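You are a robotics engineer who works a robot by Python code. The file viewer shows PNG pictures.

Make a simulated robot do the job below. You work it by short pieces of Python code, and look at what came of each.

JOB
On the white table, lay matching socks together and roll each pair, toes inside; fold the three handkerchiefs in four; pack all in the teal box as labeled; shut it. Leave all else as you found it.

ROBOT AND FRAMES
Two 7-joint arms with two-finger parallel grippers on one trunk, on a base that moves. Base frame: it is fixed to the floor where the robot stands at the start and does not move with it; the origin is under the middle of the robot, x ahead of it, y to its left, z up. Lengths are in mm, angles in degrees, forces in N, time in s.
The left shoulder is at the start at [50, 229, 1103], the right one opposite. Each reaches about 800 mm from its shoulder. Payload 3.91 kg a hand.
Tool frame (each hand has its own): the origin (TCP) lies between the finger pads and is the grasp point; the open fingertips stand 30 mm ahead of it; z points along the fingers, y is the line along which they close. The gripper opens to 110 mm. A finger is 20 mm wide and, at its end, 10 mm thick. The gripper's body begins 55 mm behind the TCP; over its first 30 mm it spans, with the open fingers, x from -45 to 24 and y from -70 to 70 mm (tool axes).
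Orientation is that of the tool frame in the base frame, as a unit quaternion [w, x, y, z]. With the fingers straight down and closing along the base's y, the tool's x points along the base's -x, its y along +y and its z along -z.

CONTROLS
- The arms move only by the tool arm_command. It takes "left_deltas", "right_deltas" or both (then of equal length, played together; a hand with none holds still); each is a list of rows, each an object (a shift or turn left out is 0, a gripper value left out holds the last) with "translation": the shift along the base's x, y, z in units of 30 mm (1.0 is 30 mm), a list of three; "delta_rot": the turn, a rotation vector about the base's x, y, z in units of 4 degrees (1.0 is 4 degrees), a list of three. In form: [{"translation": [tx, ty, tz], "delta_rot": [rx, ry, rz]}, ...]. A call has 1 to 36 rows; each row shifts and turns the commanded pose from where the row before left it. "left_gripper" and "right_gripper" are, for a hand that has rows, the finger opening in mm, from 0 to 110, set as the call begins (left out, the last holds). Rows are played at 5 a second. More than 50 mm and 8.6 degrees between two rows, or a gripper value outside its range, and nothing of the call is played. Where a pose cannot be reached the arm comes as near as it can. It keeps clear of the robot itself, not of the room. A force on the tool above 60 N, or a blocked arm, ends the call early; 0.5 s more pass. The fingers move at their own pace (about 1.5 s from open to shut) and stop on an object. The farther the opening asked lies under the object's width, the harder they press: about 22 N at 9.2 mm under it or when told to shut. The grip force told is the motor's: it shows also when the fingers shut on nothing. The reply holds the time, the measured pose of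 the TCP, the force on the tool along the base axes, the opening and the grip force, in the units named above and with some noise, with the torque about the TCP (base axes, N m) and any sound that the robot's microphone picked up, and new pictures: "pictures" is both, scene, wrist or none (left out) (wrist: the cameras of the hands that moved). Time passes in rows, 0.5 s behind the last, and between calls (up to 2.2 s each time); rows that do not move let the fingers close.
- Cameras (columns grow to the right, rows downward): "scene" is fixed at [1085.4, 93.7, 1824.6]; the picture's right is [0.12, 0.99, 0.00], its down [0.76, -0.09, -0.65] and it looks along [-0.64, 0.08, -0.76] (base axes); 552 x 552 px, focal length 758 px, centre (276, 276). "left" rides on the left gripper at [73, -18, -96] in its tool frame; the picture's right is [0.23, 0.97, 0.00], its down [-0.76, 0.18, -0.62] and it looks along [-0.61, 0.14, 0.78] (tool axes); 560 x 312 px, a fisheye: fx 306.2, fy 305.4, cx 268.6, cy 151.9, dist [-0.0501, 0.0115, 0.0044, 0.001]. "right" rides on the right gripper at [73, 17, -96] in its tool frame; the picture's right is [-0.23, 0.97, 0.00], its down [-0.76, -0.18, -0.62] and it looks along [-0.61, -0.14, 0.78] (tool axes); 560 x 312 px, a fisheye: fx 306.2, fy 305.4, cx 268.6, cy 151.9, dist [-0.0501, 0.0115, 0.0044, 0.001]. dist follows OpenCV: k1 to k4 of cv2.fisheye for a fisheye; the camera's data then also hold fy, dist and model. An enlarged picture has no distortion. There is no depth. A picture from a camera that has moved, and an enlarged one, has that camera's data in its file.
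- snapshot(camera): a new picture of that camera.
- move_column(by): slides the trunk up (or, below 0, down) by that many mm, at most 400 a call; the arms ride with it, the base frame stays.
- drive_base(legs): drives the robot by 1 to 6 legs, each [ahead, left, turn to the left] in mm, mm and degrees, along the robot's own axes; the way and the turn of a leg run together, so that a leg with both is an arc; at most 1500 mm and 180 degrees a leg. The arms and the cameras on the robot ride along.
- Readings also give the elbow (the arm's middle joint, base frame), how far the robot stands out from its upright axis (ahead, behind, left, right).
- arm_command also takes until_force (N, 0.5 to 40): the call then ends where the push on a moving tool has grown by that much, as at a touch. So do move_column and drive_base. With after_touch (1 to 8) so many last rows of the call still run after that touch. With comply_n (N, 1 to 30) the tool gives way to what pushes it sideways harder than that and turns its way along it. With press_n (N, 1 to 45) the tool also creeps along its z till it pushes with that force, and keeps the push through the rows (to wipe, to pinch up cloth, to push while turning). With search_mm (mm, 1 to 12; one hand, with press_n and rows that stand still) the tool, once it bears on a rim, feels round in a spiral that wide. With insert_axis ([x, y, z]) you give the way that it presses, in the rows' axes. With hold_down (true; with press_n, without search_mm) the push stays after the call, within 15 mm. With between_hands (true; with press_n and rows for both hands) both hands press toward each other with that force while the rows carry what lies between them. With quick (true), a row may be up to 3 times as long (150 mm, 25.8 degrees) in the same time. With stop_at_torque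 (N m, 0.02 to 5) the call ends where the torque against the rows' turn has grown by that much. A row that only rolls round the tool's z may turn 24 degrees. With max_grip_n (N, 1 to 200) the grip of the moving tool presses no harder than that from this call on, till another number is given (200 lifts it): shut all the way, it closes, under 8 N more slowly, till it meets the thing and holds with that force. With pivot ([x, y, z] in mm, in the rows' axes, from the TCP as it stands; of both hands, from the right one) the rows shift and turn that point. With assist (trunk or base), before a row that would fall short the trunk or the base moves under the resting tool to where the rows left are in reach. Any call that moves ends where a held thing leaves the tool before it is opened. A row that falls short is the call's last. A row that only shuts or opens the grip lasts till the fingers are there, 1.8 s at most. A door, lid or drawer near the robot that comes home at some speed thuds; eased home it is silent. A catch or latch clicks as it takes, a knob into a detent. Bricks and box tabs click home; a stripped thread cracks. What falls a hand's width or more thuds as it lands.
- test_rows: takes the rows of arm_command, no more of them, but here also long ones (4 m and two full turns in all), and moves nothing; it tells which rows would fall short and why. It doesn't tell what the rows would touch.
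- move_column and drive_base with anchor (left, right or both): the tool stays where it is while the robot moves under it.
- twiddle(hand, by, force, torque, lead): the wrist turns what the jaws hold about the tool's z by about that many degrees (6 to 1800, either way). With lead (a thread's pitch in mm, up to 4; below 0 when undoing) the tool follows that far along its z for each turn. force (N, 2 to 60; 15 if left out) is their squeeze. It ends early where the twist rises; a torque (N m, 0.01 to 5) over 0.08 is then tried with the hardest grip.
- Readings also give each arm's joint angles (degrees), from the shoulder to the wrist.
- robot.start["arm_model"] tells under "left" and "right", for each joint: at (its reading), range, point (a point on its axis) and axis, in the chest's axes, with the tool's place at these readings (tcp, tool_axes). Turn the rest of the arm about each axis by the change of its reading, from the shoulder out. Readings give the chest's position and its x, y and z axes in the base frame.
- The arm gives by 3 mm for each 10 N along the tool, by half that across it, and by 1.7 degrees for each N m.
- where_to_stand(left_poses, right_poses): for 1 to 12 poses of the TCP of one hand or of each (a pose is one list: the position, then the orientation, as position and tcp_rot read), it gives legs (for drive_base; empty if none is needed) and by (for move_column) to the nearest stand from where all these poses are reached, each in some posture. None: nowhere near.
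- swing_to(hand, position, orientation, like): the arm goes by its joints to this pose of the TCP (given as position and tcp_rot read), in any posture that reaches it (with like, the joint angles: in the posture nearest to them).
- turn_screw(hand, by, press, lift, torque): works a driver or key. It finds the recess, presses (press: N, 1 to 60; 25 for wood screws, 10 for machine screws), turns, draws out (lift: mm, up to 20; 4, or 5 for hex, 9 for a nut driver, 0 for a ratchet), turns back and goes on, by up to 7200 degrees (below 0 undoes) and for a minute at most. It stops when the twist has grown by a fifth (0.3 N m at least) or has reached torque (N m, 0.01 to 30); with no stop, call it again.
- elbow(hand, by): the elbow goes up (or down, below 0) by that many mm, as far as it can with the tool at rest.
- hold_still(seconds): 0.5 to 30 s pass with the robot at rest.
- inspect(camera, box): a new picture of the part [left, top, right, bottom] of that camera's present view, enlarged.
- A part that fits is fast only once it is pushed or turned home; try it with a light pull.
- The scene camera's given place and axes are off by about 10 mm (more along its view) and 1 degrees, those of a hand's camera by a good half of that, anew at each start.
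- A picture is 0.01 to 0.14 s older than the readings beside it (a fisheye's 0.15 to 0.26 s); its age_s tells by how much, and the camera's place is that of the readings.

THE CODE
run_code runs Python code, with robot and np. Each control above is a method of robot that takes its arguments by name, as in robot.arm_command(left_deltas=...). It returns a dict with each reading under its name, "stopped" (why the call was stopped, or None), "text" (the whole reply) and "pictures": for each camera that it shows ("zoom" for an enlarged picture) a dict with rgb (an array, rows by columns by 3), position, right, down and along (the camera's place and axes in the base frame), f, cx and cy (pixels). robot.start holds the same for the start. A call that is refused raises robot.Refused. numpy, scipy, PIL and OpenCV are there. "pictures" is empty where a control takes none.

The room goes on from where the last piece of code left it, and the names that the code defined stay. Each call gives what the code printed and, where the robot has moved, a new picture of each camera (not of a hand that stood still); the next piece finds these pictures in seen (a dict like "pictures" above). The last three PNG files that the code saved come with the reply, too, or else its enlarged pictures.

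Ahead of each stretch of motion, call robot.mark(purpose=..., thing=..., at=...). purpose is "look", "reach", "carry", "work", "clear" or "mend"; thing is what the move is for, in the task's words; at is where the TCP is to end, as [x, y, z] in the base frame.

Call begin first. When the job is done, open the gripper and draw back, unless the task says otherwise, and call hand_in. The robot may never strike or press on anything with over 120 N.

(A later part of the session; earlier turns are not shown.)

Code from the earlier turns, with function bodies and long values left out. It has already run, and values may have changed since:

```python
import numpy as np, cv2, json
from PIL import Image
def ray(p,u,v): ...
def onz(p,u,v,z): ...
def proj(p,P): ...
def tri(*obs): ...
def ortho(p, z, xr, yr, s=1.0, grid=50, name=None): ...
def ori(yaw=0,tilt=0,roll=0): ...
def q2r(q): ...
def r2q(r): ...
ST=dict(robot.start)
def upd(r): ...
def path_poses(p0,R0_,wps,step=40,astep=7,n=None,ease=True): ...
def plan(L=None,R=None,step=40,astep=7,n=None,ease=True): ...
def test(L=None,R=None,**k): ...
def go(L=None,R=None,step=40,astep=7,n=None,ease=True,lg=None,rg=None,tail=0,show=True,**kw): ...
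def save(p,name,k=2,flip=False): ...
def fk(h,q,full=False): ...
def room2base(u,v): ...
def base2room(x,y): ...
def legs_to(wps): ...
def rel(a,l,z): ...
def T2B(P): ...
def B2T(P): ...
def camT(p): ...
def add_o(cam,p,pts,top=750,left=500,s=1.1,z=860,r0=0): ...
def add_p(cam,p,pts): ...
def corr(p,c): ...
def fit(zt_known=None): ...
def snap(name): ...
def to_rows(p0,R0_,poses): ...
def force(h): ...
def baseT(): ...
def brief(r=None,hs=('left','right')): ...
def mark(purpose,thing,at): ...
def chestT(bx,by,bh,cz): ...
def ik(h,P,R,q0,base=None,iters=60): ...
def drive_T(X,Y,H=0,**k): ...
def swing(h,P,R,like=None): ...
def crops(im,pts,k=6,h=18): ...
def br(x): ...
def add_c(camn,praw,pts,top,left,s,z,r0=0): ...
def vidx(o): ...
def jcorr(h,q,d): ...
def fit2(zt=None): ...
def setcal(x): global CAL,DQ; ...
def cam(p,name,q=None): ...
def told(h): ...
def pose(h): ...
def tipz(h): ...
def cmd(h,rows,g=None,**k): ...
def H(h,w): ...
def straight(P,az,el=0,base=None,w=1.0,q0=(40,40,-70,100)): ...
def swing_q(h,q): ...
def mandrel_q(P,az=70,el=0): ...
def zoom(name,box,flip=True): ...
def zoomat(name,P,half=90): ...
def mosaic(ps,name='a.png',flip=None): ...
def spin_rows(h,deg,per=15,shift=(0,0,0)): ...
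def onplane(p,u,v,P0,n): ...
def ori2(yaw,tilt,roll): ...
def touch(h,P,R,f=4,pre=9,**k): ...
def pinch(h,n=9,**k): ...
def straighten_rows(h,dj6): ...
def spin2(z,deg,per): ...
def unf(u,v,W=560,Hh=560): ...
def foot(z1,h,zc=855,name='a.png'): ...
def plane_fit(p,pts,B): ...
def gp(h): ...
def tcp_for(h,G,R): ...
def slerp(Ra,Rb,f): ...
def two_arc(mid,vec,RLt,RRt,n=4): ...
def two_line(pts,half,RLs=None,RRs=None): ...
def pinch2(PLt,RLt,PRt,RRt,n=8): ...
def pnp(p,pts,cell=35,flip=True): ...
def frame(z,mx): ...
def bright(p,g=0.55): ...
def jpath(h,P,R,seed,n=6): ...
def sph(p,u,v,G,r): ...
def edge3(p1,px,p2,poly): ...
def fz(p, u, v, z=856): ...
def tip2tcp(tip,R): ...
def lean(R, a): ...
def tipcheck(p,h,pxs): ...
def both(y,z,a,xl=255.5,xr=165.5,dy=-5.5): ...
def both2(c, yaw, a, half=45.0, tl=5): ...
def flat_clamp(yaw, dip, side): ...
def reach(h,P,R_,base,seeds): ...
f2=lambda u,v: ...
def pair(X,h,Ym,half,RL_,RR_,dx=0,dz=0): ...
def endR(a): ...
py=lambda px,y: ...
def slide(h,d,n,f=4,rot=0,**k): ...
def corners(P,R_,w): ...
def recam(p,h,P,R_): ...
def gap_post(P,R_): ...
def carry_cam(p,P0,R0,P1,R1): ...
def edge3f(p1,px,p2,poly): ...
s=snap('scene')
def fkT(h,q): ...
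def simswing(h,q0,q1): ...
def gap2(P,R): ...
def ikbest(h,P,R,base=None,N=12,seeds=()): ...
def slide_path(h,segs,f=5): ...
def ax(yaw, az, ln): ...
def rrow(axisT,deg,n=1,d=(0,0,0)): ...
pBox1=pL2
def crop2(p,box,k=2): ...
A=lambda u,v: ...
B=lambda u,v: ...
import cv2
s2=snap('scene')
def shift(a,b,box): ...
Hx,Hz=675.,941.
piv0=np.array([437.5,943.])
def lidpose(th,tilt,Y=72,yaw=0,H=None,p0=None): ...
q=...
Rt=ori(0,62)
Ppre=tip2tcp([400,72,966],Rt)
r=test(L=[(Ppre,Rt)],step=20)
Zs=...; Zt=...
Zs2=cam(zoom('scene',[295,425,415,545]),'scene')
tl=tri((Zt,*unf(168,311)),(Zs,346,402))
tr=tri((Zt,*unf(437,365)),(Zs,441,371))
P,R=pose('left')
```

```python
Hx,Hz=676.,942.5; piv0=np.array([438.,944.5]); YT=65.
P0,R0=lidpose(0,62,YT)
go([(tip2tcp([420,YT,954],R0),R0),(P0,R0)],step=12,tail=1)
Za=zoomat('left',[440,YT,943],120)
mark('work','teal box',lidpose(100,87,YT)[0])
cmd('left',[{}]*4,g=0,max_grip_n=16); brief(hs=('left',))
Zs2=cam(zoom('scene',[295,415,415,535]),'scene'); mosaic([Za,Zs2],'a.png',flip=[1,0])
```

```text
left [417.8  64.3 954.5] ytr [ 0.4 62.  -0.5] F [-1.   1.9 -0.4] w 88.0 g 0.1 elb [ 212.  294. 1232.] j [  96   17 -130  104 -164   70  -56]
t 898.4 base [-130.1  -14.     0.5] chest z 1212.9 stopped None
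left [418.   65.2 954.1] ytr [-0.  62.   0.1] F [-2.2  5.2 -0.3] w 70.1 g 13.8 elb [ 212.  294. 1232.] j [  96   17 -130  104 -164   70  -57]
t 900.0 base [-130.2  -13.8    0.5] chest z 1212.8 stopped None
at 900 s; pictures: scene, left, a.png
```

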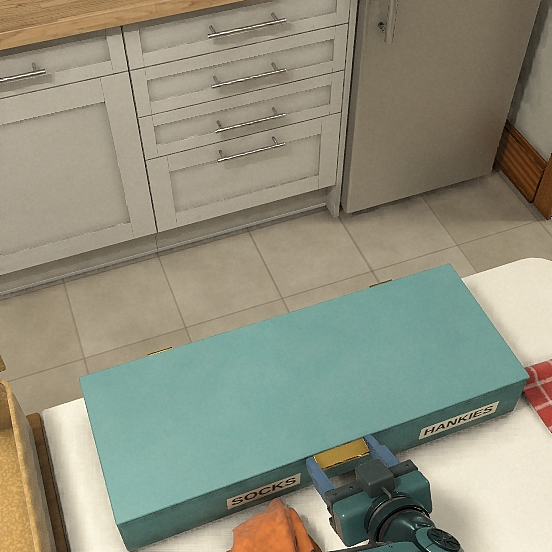

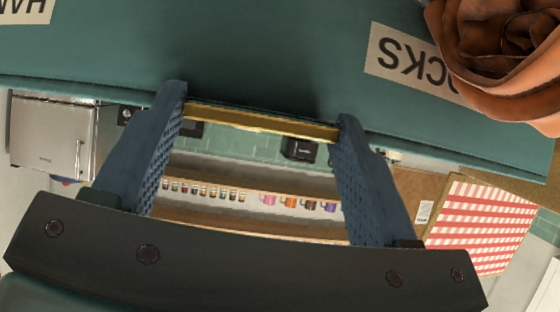

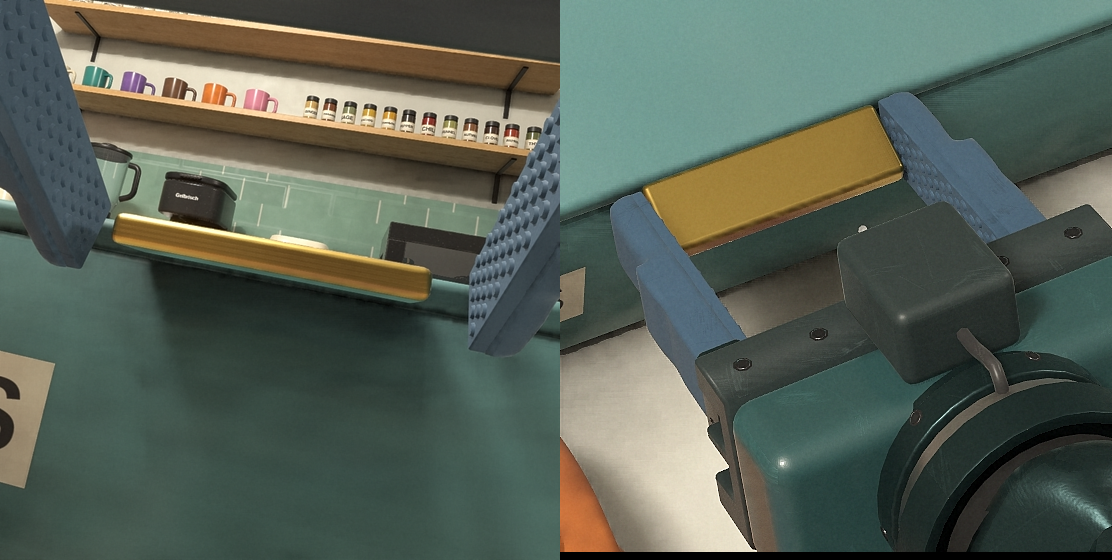

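```python
YT=66.
tl_of=lambda th: float(np.interp(th,[0,20,45,70,90,100,110],[62,66,72,78,84,87,88]))
def lid_arc(a,b,n): return [lidpose(t,tl_of(t),YT) for t in np.linspace(a,b,n+1)[1:]]
W=lid_arc(0,45,9)
r=test(L=W,step=18)
if 'every row' in r['text']:
    r=go(W,step=18,tail=1)
    print(r['text'].split('right_elbow')[-1][:400])
```

```text
13 rows: every row is in reach
left [ 488.1   64.9 1120.9] ytr [-0.5 71.9 -0.3] F [-2.9  0.8 -0.5] w 69.9 g 13.0 elb [ 191.  308. 1314.] j [ 112   20 -124  100 -155   62  -68]
t 903.2 base [-130.1  -14.     0.5] chest z 1211.3 stopped None
: [997.1, 968.9, 1208.8]
left joints allow a turn about the tool's z of: [120.0, -260.0]
trunk travel left (down, up): [-431.0, 72.0]
robot x, y, heading: [1189.5, 461.0, -165.7]
stands out: [660.0, 300.0, 390.0, 600.0]
chest position: [1195.4, 462.8, 1211.3]
chest axes: [[-0.9696, -0.2447, 0.0002], [0.2447, -0.9696, 0.0002], [0.0001, 0.0002, 1.0]]
stops so far: 2
at 903 s; pictures: scene, left
```

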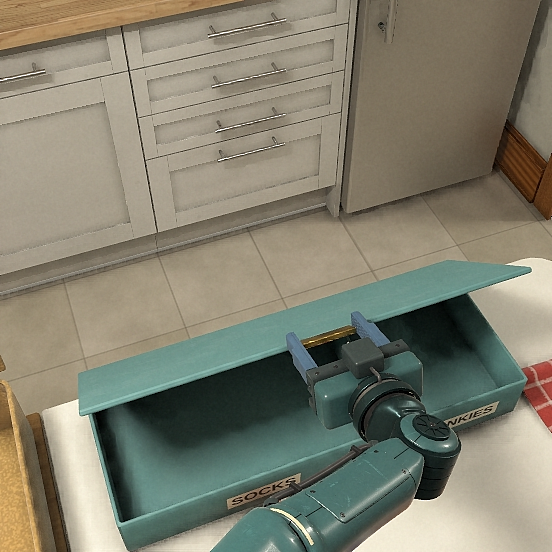

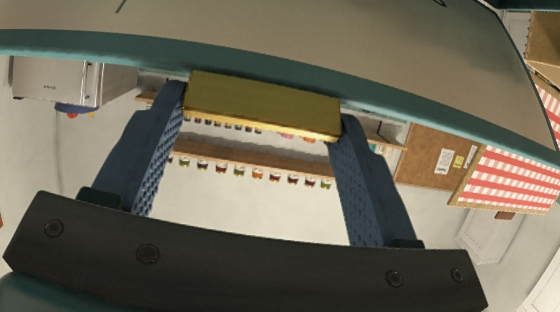

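```python
W=lid_arc(45,92,9)
r=test(L=W,step=18)
if 'every row' in r['text']:
    r=go(W,step=18,tail=1)
    Zs2=cam(zoom('scene',[230,120,410,300]),'scene'); mosaic([Zs2],'a.png',flip=[0])
    test(L=lid_arc(92,106,7),step=8)
```

```text
13 rows: every row is in reach
left [ 664.7   64.1 1180.9] ytr [ 2.7 84.8 -2.9] F [-1.5 -4.4  0.8] w 69.9 g 13.1 elb [ 220.  211. 1255.] j [ 100    2 -122   43 -160   34  -75]
t 906.2 base [-130.1  -13.9    0.5] chest z 1211.4 stopped None
10 rows: left hand would fall short: row 6, 7, 8, 9, 10 (row 6: the arm is stretched; short by 5.0 mm and 0.0 degrees; no clear posture reaches the last pose from here; it does with the base 100.0 mm ahead and 0.0 to the left; with assist the robot looks for a place from which the rows are in reach)
at 906 s; pictures: scene, left, a.png
```

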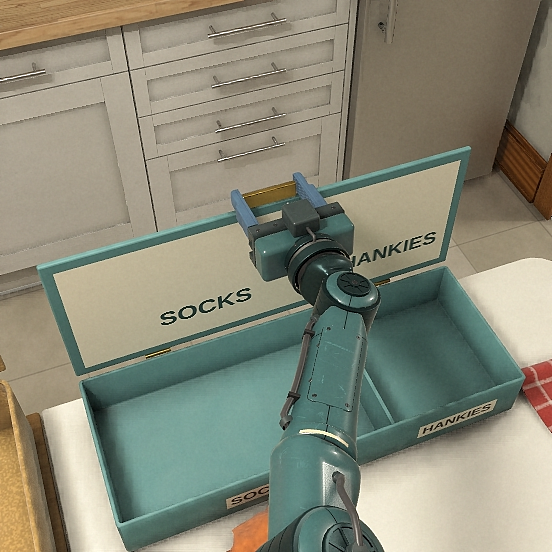

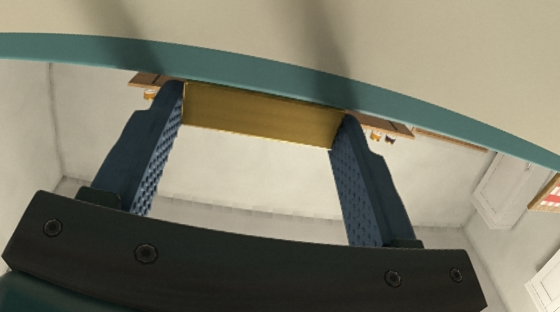

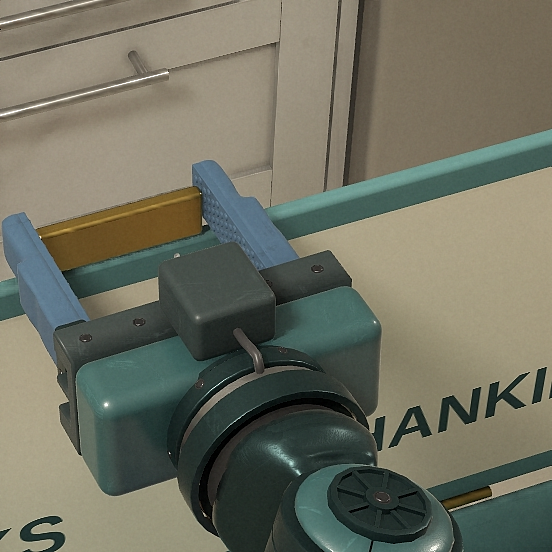

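```python
YT=64.5
W=lid_arc(92,98.5,4)
r=test(L=W,step=6,ease=False)
if 'every row' in r['text']:
    r=go(W,step=6,ease=False,until_force=3.5)
    cmd('left',[{}]*2); brief(hs=('left',))
    Zs2=cam(zoom('scene',[230,110,410,290]),'scene'); mosaic([Zs2],'a.png',flip=[0])
```

```text
5 rows: every row is in reach
left [ 669.7   64.4 1180.7] ytr [ 3.4 84.8 -3.7] F [-1.2 -0.6 -0.1] w 69.9 g 13.2 elb [ 221.  205. 1251.] j [  99    1 -122   40 -159   32  -76]
t 907.3 base [-130.2  -13.8    0.5] chest z 1211.4 stopped stopped in row 3 (left hand): the force on the tool changed by as much as was asked; the commanded pose now lies on the row's line, as far along as the tool got
left [ 669.8   64.4 1180.7] ytr [ 2.4 84.7 -2.6] F [-1.2 -0.3 -0.5] w 69.9 g 12.8 elb [ 221.  205. 1251.] j [  99    1 -122   40 -159   32  -76]
t 907.8 base [-130.1  -14.     0.5] chest z 1211.4 stopped None
at 908 s; pictures: scene, left, a.png
```

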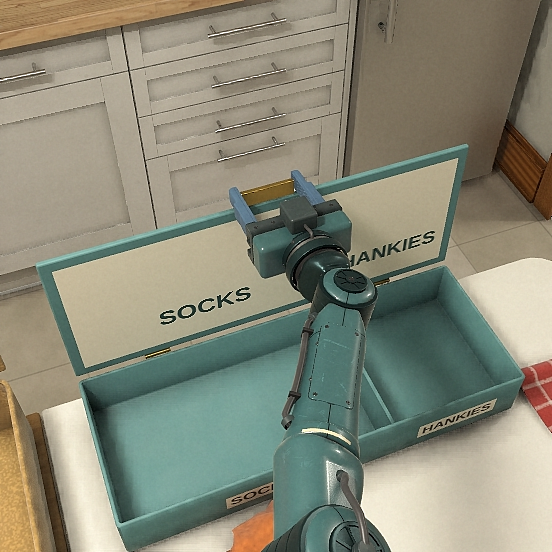

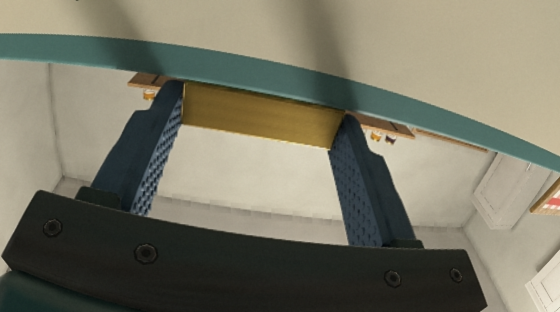

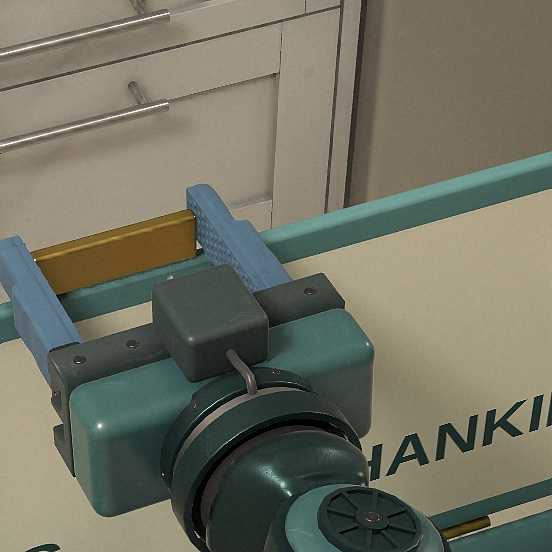

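```python
W=lid_arc(93.3,98.7,4)
r=go(W,step=6,ease=False,until_force=4,show=False); print(r['stopped'])
cmd('left',[{}]*2); brief(hs=('left',))
Zs2=cam(zoom('scene',[230,100,410,280]),'scene'); mosaic([Zs2],'a.png',flip=[0])
sA=snap('scene')
```

```text
None
left [ 691.9   65.  1177.8] ytr [ 1.1 86.  -1.9] F [-1.7 -0.4 -1.7] w 69.7 g 12.7 elb [ 219.  163. 1219.] j [  93   -7 -122   19 -156   22  -81]
t 909.6 base [-130.1  -14.     0.5] chest z 1211.6 stopped None
at 910 s; pictures: scene, left, a.png
```

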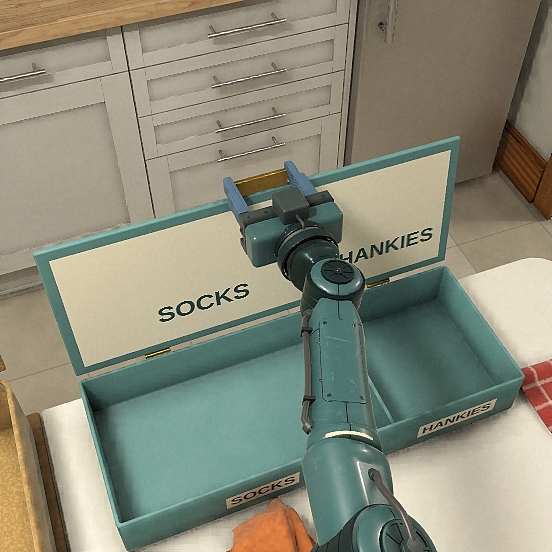

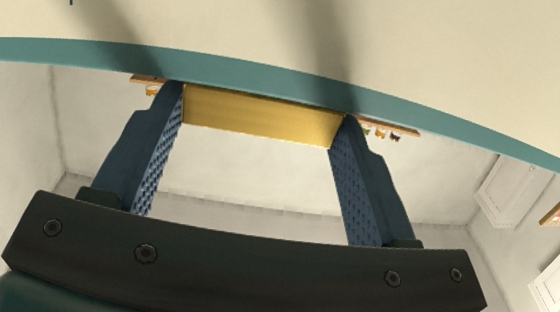

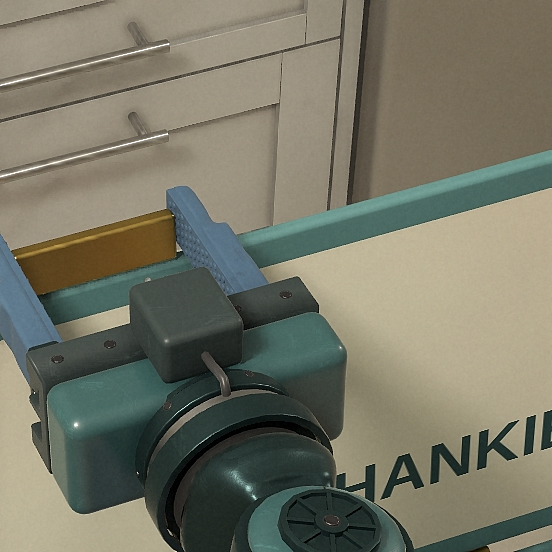

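```python
def onY(p,u,v,Y):
    o,d=ray(p,u,v); return o+d*(Y-o[1])/d[1]
def lid_angle(p,u,v):
    # top right corner of the lid: find the angle whose projection fits best
    best=min(((np.linalg.norm(np.array(proj(p,np.array([674-222*np.cos(np.radians(t)),-214,943+222*np.sin(np.radians(t))])))-[u,v]),t) for t in np.arange(60,130,0.25)))
    return best
print(lid_angle(sA,459,138))
mark('clear','teal box',pose('left')[0])
r=cmd('left',[{}]*6,g=84); brief(hs=('left',)); print([l for l in r['text'].split('\n') if 'sound' in l or 'hear' in l])
sB=snap('scene'); save(sB,'a.png',k=2)
```

```text
(np.float64(2.728883263020295), np.float64(100.5))
left [ 691.5   66.4 1178.6] ytr [-1.3 86.6  1.4] F [-1.5  2.4 -0.5] w 83.8 g 0.1 elb [ 218.  161. 1218.] j [  93   -7 -122   19 -157   23  -80]
t 911.2 base [-130.1  -14.     0.5] chest z 1211.6 stopped None
[]
at 911 s; pictures: scene, left, a.png
```

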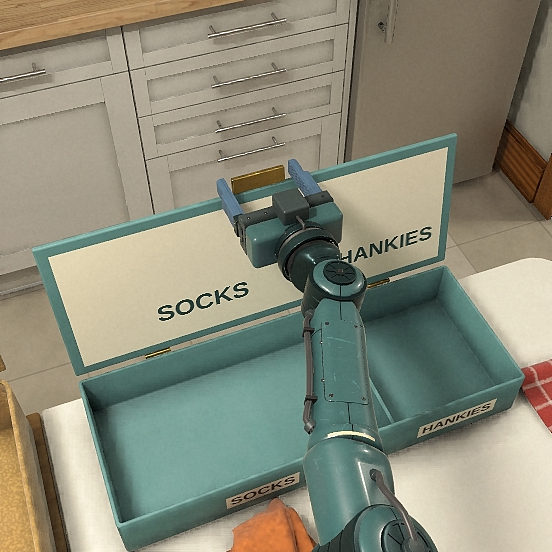

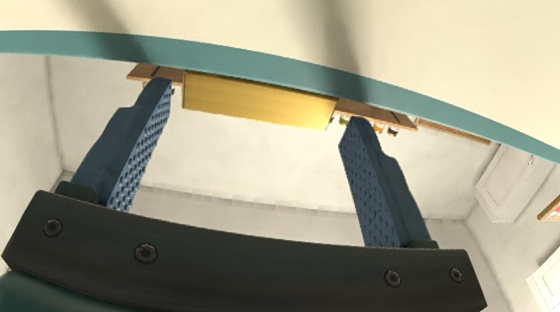

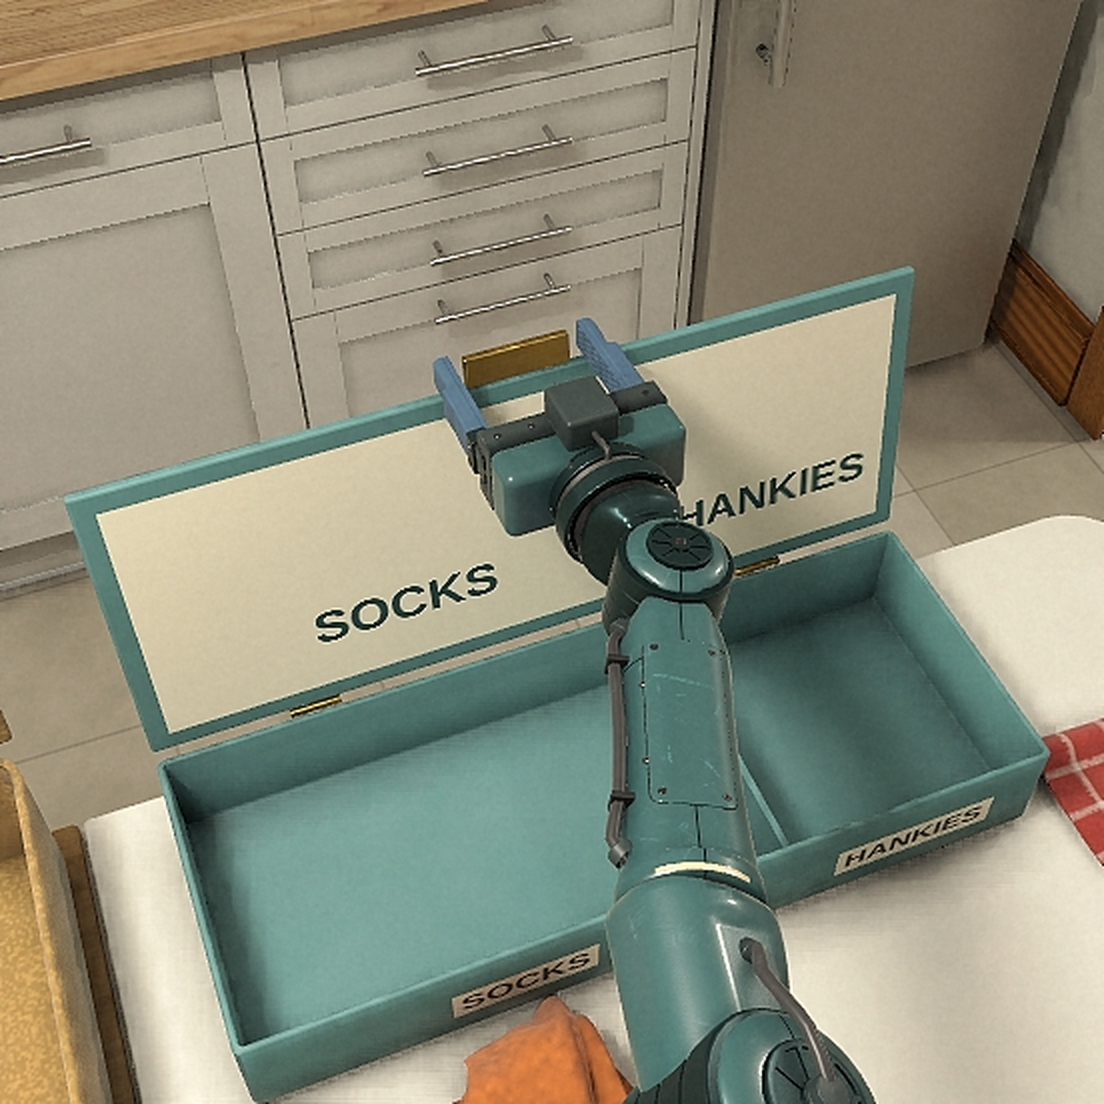

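```python
print(lid_angle(sB,456.5,134))
PtabOpen,RtabOpen=pose('left'); qTabOpen=np.array(ST['left_joint angles']); Ztab=zoomat('left',PtabOpen+[25,0,0],130)
P,R=pose('left')
W=[(P+[-70,5,0],ori(0,80)),(np.array([480,110,1130.]),ori(35,45)),(np.array([395,150,1030.]),ori(88,16))]
r=test(L=W,step=32,astep=7.5)
if 'every row' in r['text']:
    mark('reach','orange socks',[400,185,905])
    go(W,step=32,astep=7.5,lg=92,tail=1,max_grip_n=8)
    pO1=snap('left'); save(pO1,'a.png',flip=True)
    sC=snap('scene'); save(sC,'b.png',k=2)
```

```text
(np.float64(1.1341409614214946), np.float64(102.75))
20 rows: every row is in reach
left [ 394.3  145.2 1032.1] ytr [88.2 15.3 -0.1] F [0.3 1.2 1.1] w 91.8 g 0.0 elb [ 200.  318. 1265.] j [ 102   22 -107   80  -87   92  -38]
t 915.7 base [-130.1  -14.     0.5] chest z 1210.6 stopped None
at 916 s; pictures: scene, left, a.png, b.png
```

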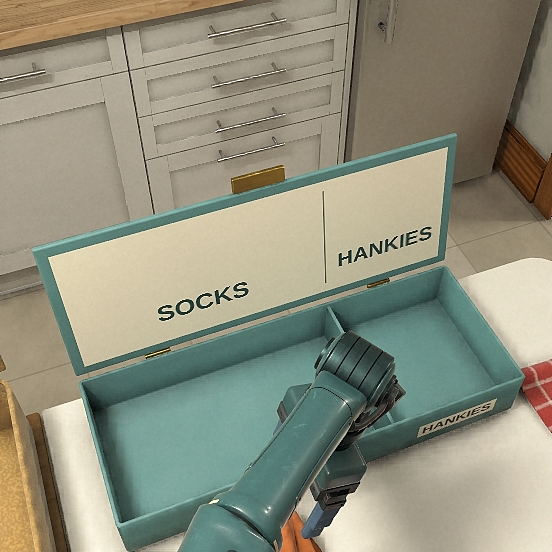

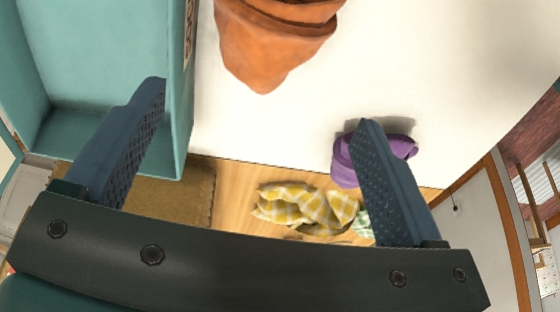

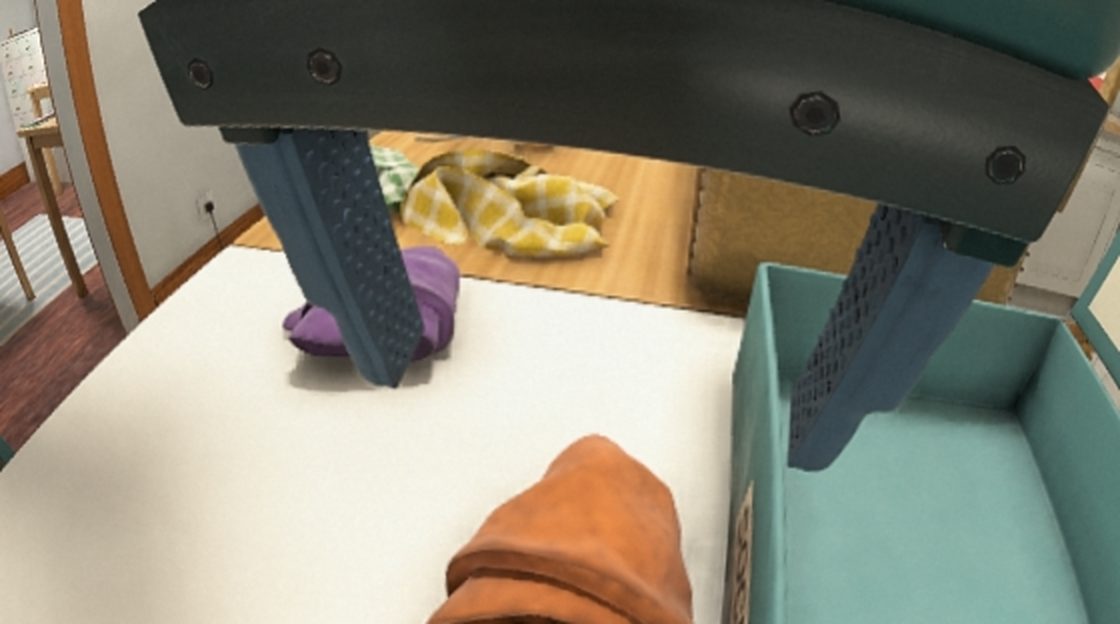

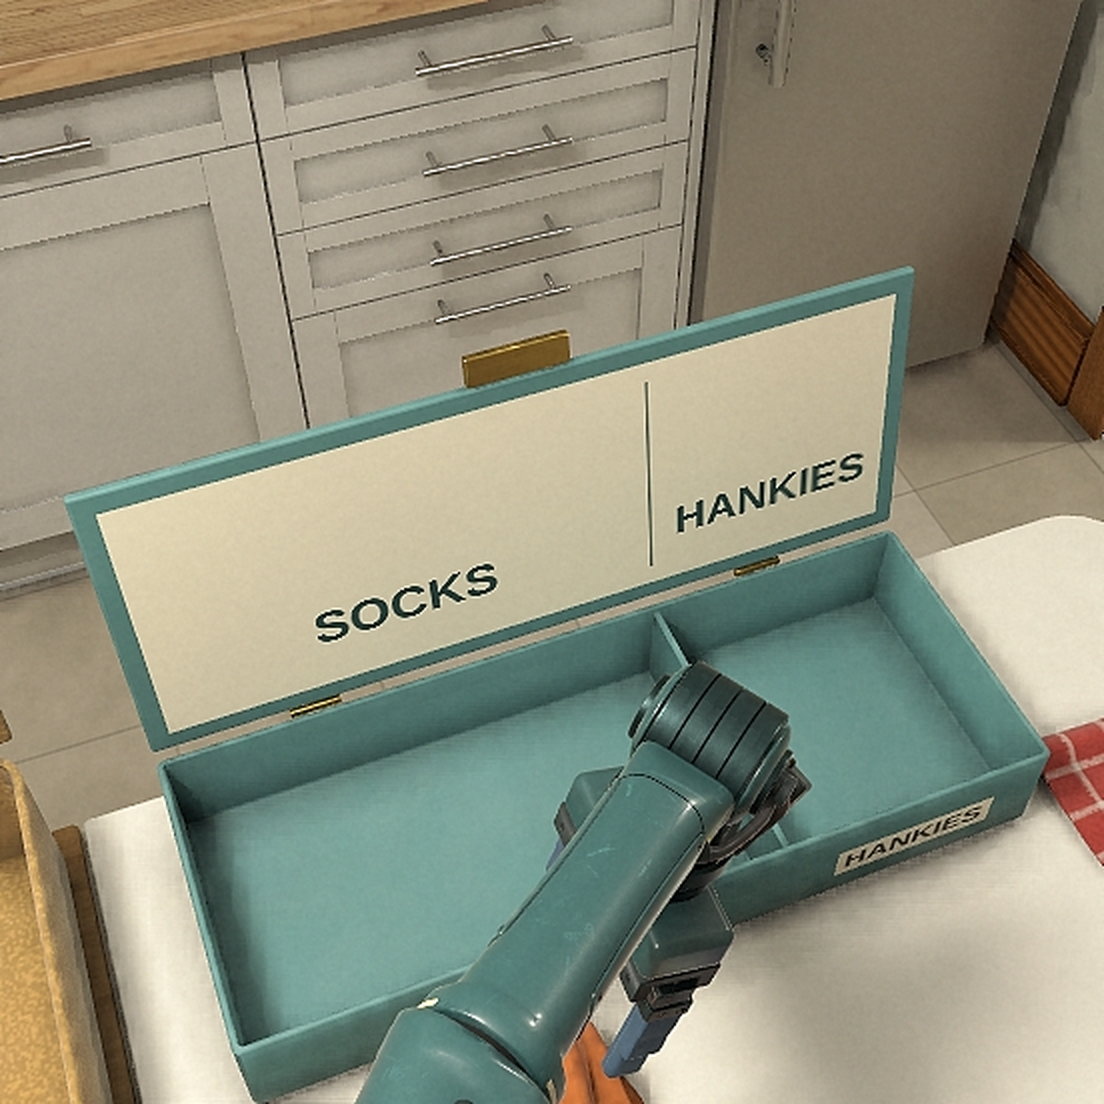

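```python
S2=lambda u,v:((u-0.5)/2,(v-0.5)/2)
for nm,u in (('back right in',(886,540)),('front right in',(1036,751)),('front right out',(1048,752)),('back left in',(168,770)),('front left in',(243,1046)),('div back',(660,612)),('div front',(785,847))):
    print(nm,onz(sC,*S2(*u),940).round())
for nm,u,X in (('floor back right',(875,598),667),('floor back div',(645,672),667),('floor back left',(187,825),667),('div top back',(660,612),667)):
    o,d=ray(sC,*S2(*u)); print(nm,(o+d*(X-o[0])/d[0]).round())
Zo=zoomat('right',[400,160,890],32); Zp=zoomat('right',[240,320,880],32); mosaic([Zo,Zp],'a.png')
Zs=cam(zoom('scene',[215,462,335,552]),'scene')
print([fz(pO1,*u,z=z).round() for u,z in [((597,435),900),((447,575),890),((690,600),890),((430,622),885),((728,560),856),((735,380),856)]])
Image.fromarray(np.hstack([crop2(pBox1,(240,440,520,624),3),crop2(pO1,(420,400,760,584),3)[:,:900]])).save('b.png')
```

```text
back right in [ 668. -203.  940.]
front right in [ 462. -204.  940.]
front right out [ 459. -211.  940.]
back left in [663. 352. 940.]
front left in [457. 352. 940.]
div back [666. -13. 940.]
div front [459.  -9. 940.]
floor back right [ 667. -207.  869.]
floor back div [667.  -5. 868.]
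floor back left [667. 353. 861.]
div top back [667. -13. 939.]
[array([388., 237., 900.]), array([343., 155., 890.]), array([438., 166., 890.]), array([342., 135., 885.]), array([460., 209., 856.]), array([461., 343., 856.])]
at 916 s; pictures: a.png, b.png
```

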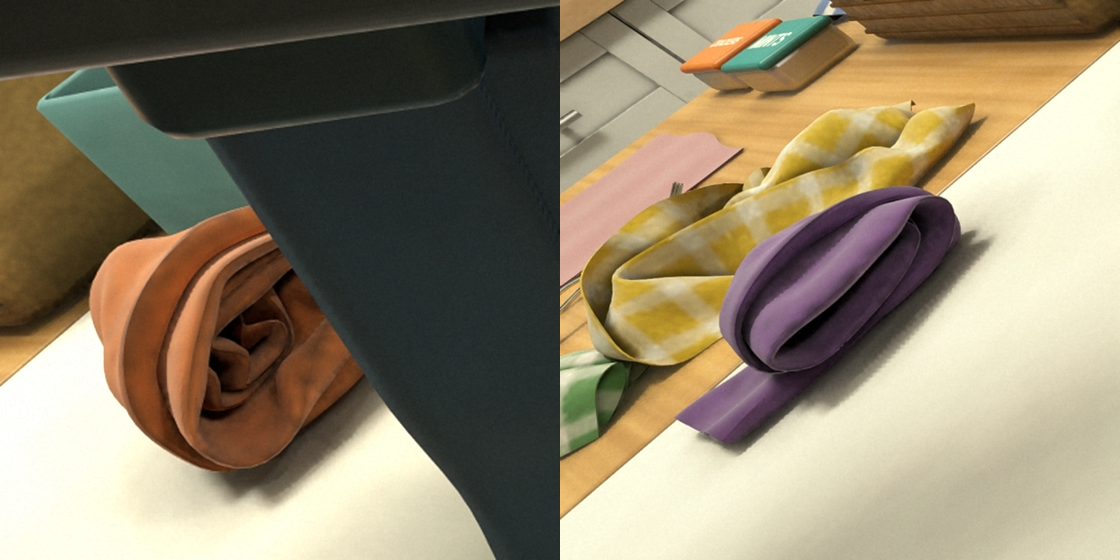

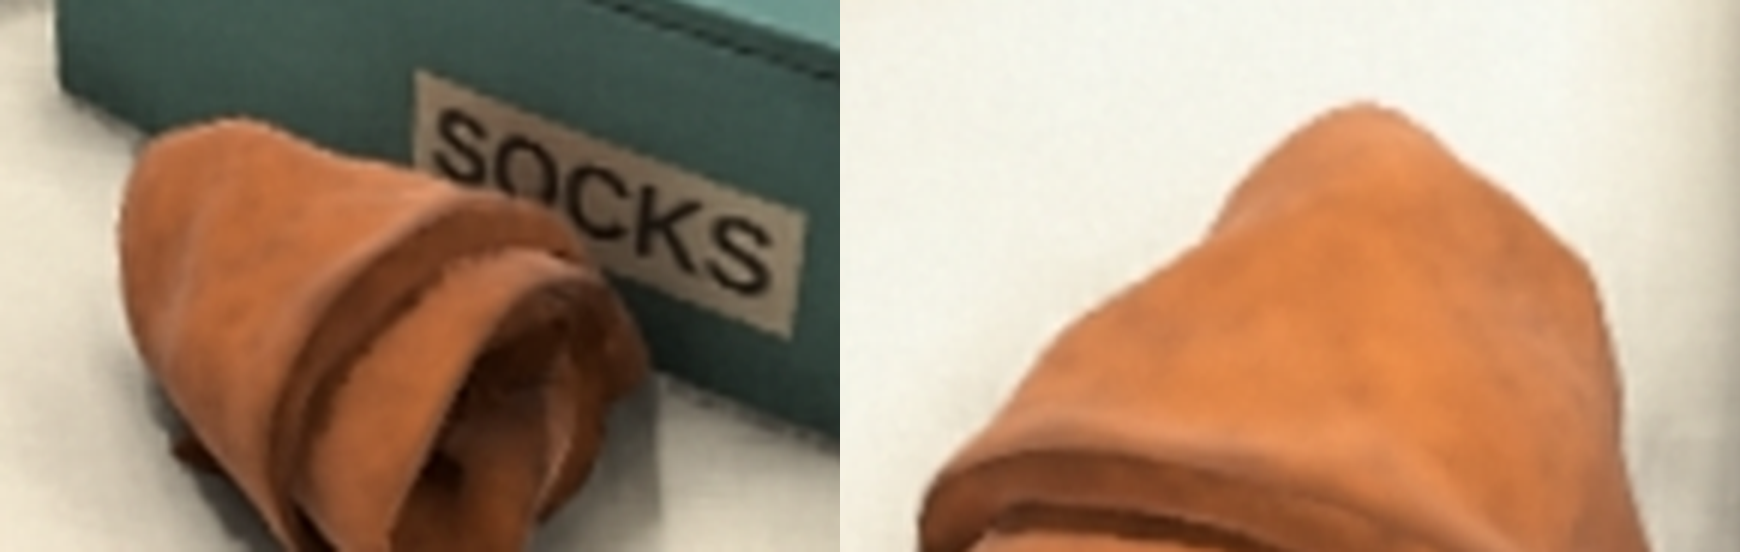

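```python
Ro=ori(90,16,-7); tipO=np.array([390,182,871.])
Pre=tip2tcp(tipO,Ro)-Ro.apply([0,0,66])
r=test(L=[(Pre,Ro),(tip2tcp(tipO,Ro),Ro)],step=16)
corners(tip2tcp(tipO,Ro),Ro,100)
if 'every row' in r['text']:
    go([(Pre,Ro)],step=16,lg=100,tail=1)
    pO2=snap('left'); save(pO2,'a.png',flip=True)
    Zs=cam(zoom('scene',[215,442,365,552]),'scene'); mosaic([Zs],'b.png',flip=[0])
```

```text
11 rows: every row is in reach
tip lowest [330. 174. 861.] X [330. 450.] Y [170. 194.]
body lowest [310. 138. 937.] X [310. 449.] Y [133. 204.]
cam lowest [333.  61. 939.] X [326. 387.] Y [ 45. 107.]
left [378.8 155.9 962.1] ytr [90.2 16.1 -6.8] F [0.  1.4 1. ] w 99.8 g 0.1 elb [ 196.  337. 1237.] j [  97   26 -112   89  -98   83  -28]
t 917.3 base [-130.1  -14.     0.5] chest z 1210.6 stopped None
at 917 s; pictures: scene, left, a.png, b.png
```

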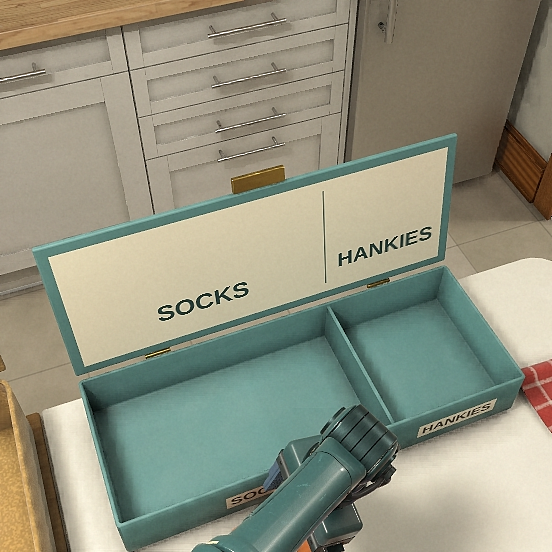

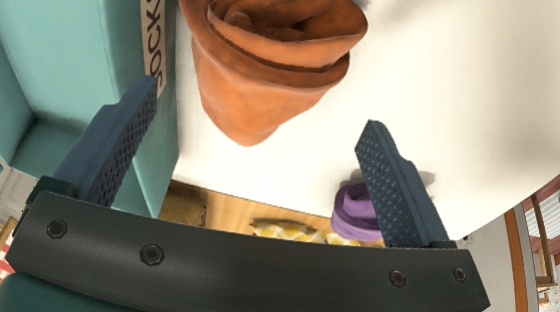

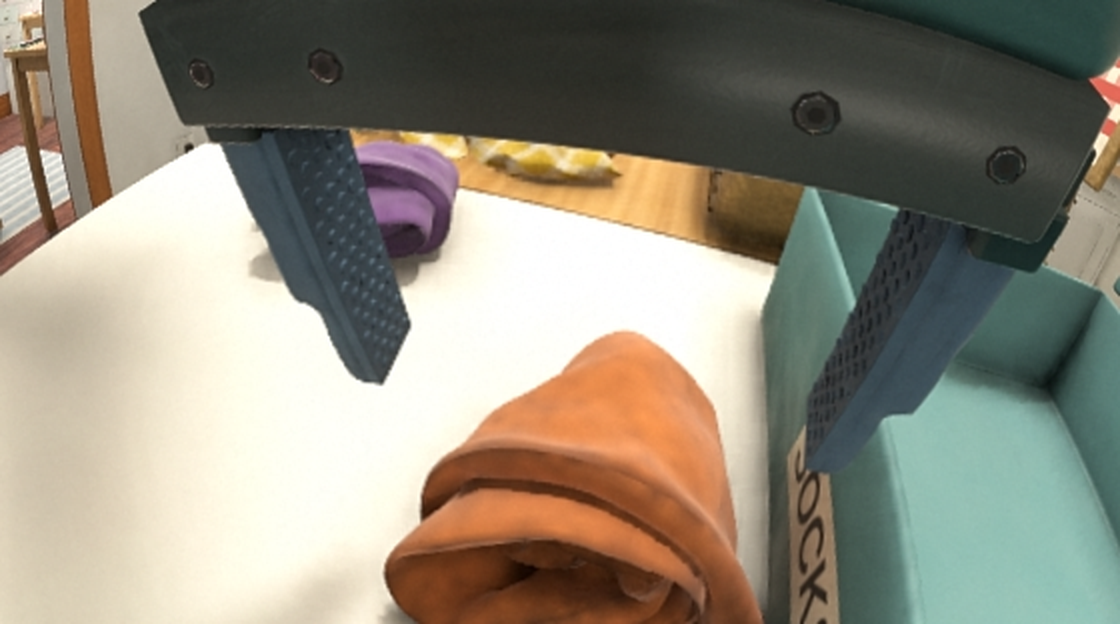

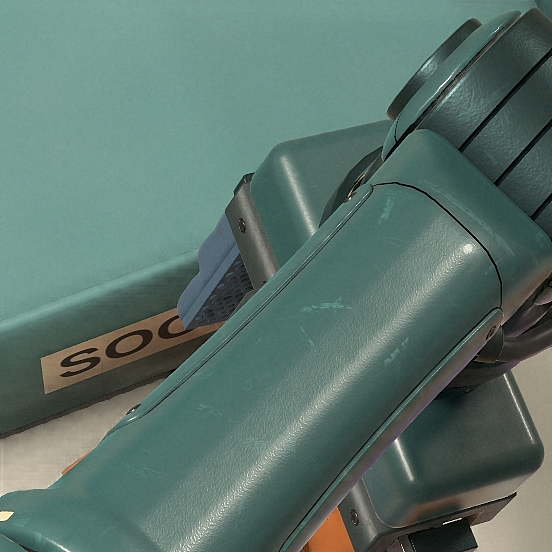

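```python
print('left tip',tri((pO1,*f2(597,435)),(pO2,*f2(627,331))))
print('far shoulder',tri((pO1,*f2(671,490)),(pO2,*f2(712,403))))
print('near edge outer wrap',tri((pO1,*f2(447,578)),(pO2,*f2(421,497))))
print('notch',tri((pO1,*f2(543,478)),(pO2,*f2(562,373))))
print('wall foot',[fz(pO2,*u,z=855).round() for u in [(762,320),(768,450),(770,600)]],'wall top',[fz(pO2,*u,z=940).round() for u in [(812,190),(885,420),(920,615)]])
print('far side',[fz(pO2,*u,z=z).round() for u,z in [((727,480),885),((740,560),880),((762,620),865)]])
print('near side',[fz(pO2,*u,z=z).round() for u,z in [((490,415),890),((387,570),890)]])
```

```text
left tip (array([387.2, 234.8, 903. ]), [0.6, 0.6])
far shoulder (array([423.5, 219.9, 892. ]), [1.4, 1.4])
near edge outer wrap (array([338.6, 161. , 875.7]), [0.8, 0.8])
notch (array([369.7, 205.6, 901.9]), [0.4, 0.4])
wall foot [array([460., 341., 855.]), array([460., 242., 855.]), array([460., 167., 855.])] wall top [array([457., 331., 940.]), array([459., 176., 940.]), array([459., 117., 940.])]
far side [array([431., 193., 885.]), array([439., 165., 880.]), array([453., 153., 865.])]
near side [array([351., 190., 890.]), array([342., 126., 890.])]
at 917 s; pictures: none, as the robot has not moved
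```

```python
tipO=np.array([391,181,871.])
go([(tip2tcp(tipO,Ro),Ro)],step=12,until_force=8)
Za=snap('left')
cmd('left',[{}]*7,g=0,max_grip_n=7); brief(hs=('left',))
Zb=snap('left'); save(Za,'a.png',flip=True); save(Zb,'b.png',flip=True)
```

```text
left [386.7 172.8 898.9] ytr [89.7 16.6 -6.9] F [0.1 1.5 0.9] w 99.8 g 0.0 elb [ 200.  334. 1208.] j [  91   25 -116   84 -102   76  -29]
t 920.3 base [-130.1  -14.     0.5] chest z 1211.9 stopped None
left [386.6 172.6 899.6] ytr [89.9 16.4 -6.9] F [0.3 1.5 2.2] w 21.4 g 5.6 elb [ 200.  334. 1208.] j [  91   25 -116   84 -102   76  -29]
t 927.0 base [-130.1  -14.     0.5] chest z 1211.9 stopped None
at 927 s; pictures: scene, left, a.png, b.png
```

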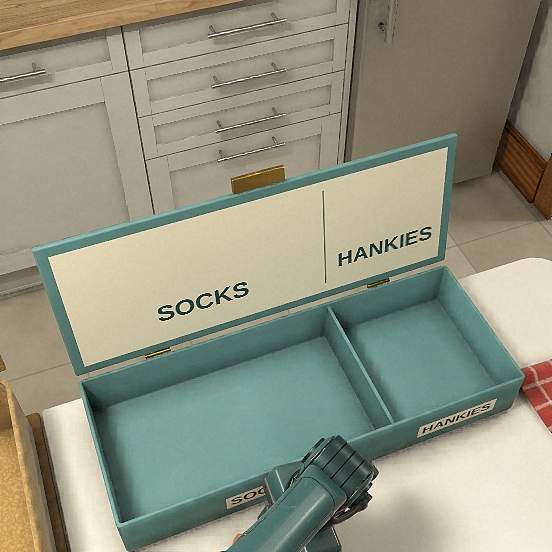

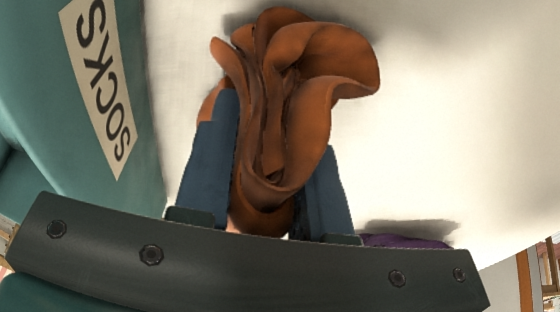

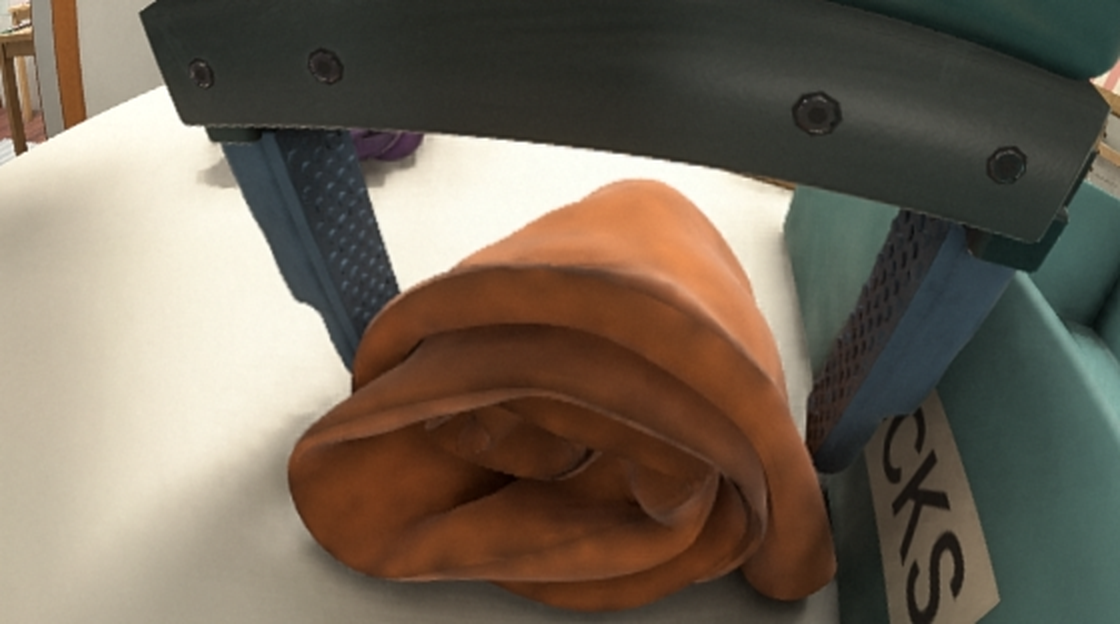

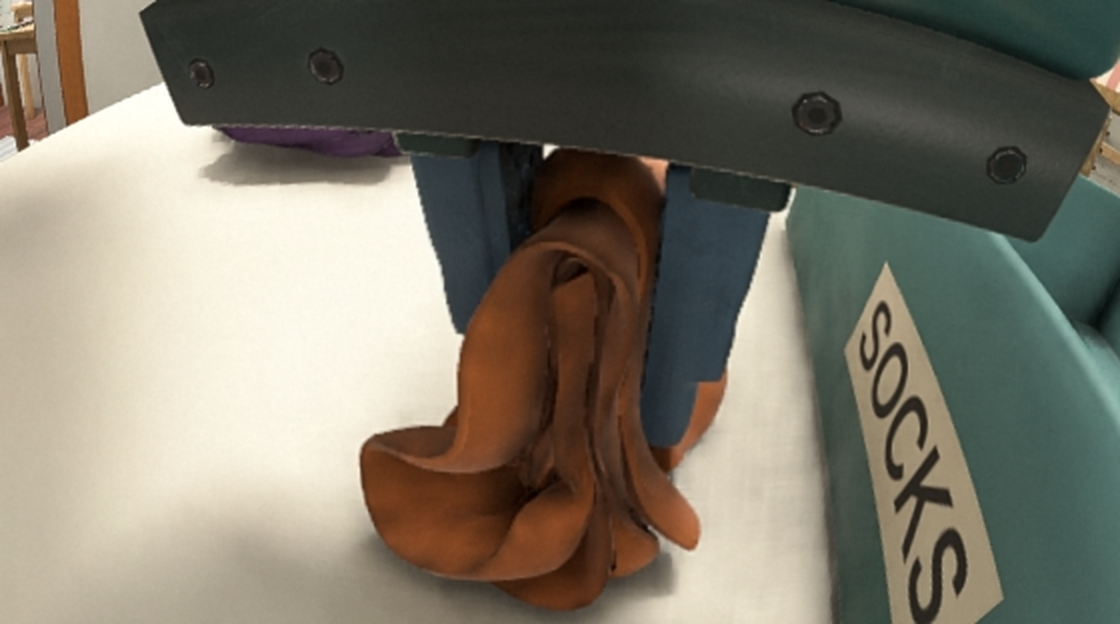

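```python
P,R=pose('left'); Rb=ori(0,17,0)
W=[(tip2tcp([388,181,930],R),R),(tip2tcp([405,195,985],ori(75,16,-5)),ori(75,16,-5)),(tip2tcp([490,235,995],ori(30,17,-2)),ori(30,17,-2)),(tip2tcp([550,258,955],Rb),Rb),(tip2tcp([556,260,884],Rb),Rb)]
r=test(L=W,step=24,astep=7); corners(*W[-1],22)
if 'every row' in r['text']:
    mark('carry','orange socks',W[-1][0])
    go(W,step=24,astep=7,tail=1)
    pL=snap('left'); save(pL,'a.png',flip=True)
    Zs=cam(zoom('scene',[70,330,290,550]),'scene'); mosaic([Zs],'b.png',flip=[0])
```

```text
22 rows: every row is in reach
tip lowest [546. 239. 881.] X [546. 566.] Y [239. 281.]
body lowest [508. 190. 958.] X [508. 574.] Y [190. 330.]
cam lowest [432. 250. 956.] X [417. 477.] Y [250. 305.]
left [546.7 263.4 912.4] ytr [ 0.4 17.8 -1. ] F [0.2 1.3 0.4] w 20.4 g 5.5 elb [ 203.  316. 1168.] j [  82   22 -102   38  -87   58 -164]
t 932.0 base [-130.1  -14.     0.5] chest z 1212.0 stopped None
at 932 s; pictures: scene, left, a.png, b.png
```

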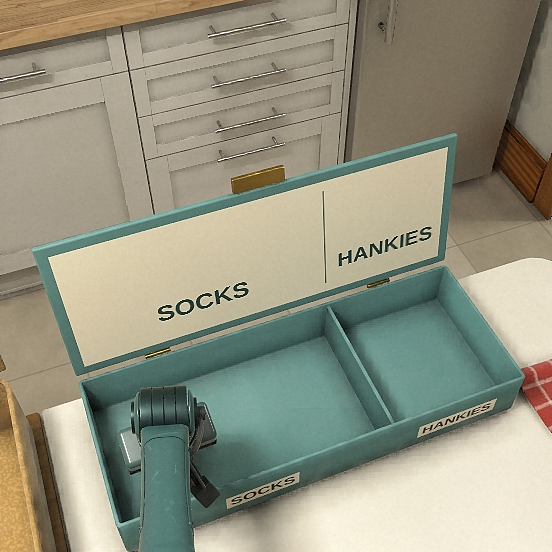

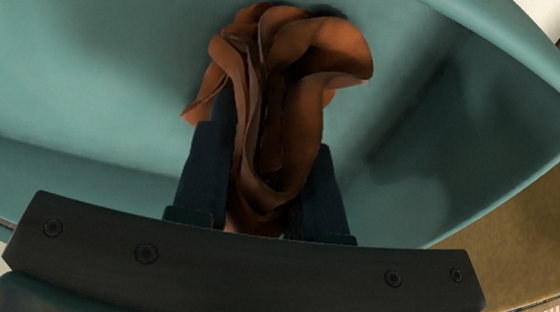

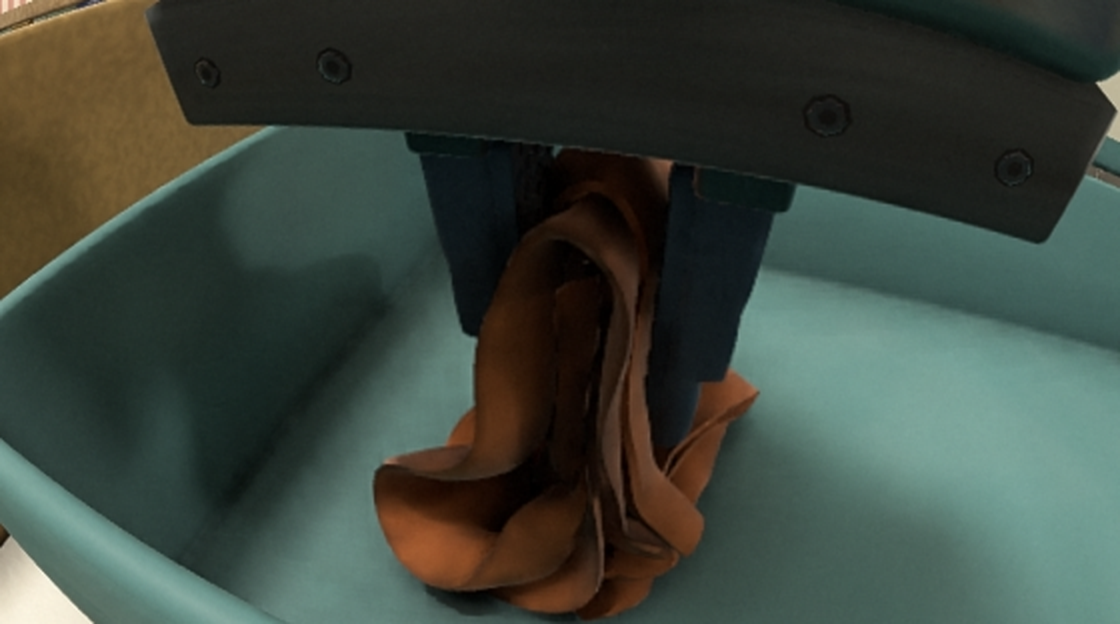

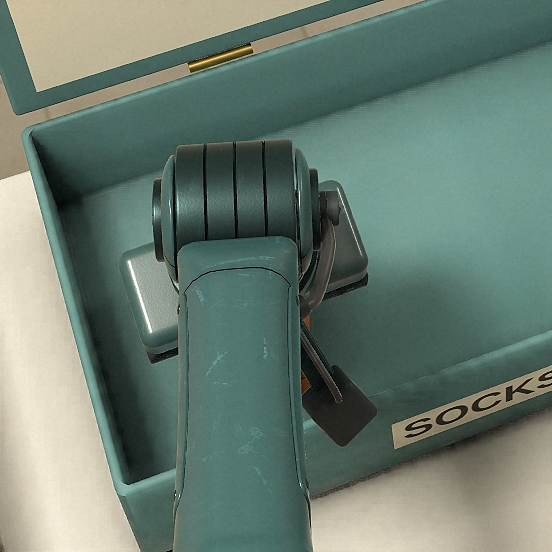

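```python
brief()
```

```text
left [546.7 263.4 912.4] ytr [ 0.4 17.8 -1. ] F [0.2 1.3 0.4] w 20.4 g 5.5 elb [ 203.  316. 1168.] j [  82   22 -102   38  -87   58 -164]
right [ 223.3 -389.3 1009.7] ytr [32.7 14.3 20.6] F [ 0.6 -0.5 -0.4] w 59.8 g 0.0 elb [ -64. -552. 1210.] j [ 92  90 -98 110 112 -78 -19]
t 932.0 base [-130.1  -14.     0.5] chest z 1212.0 stopped None
at 932 s; pictures: none, as the robot has not moved
```

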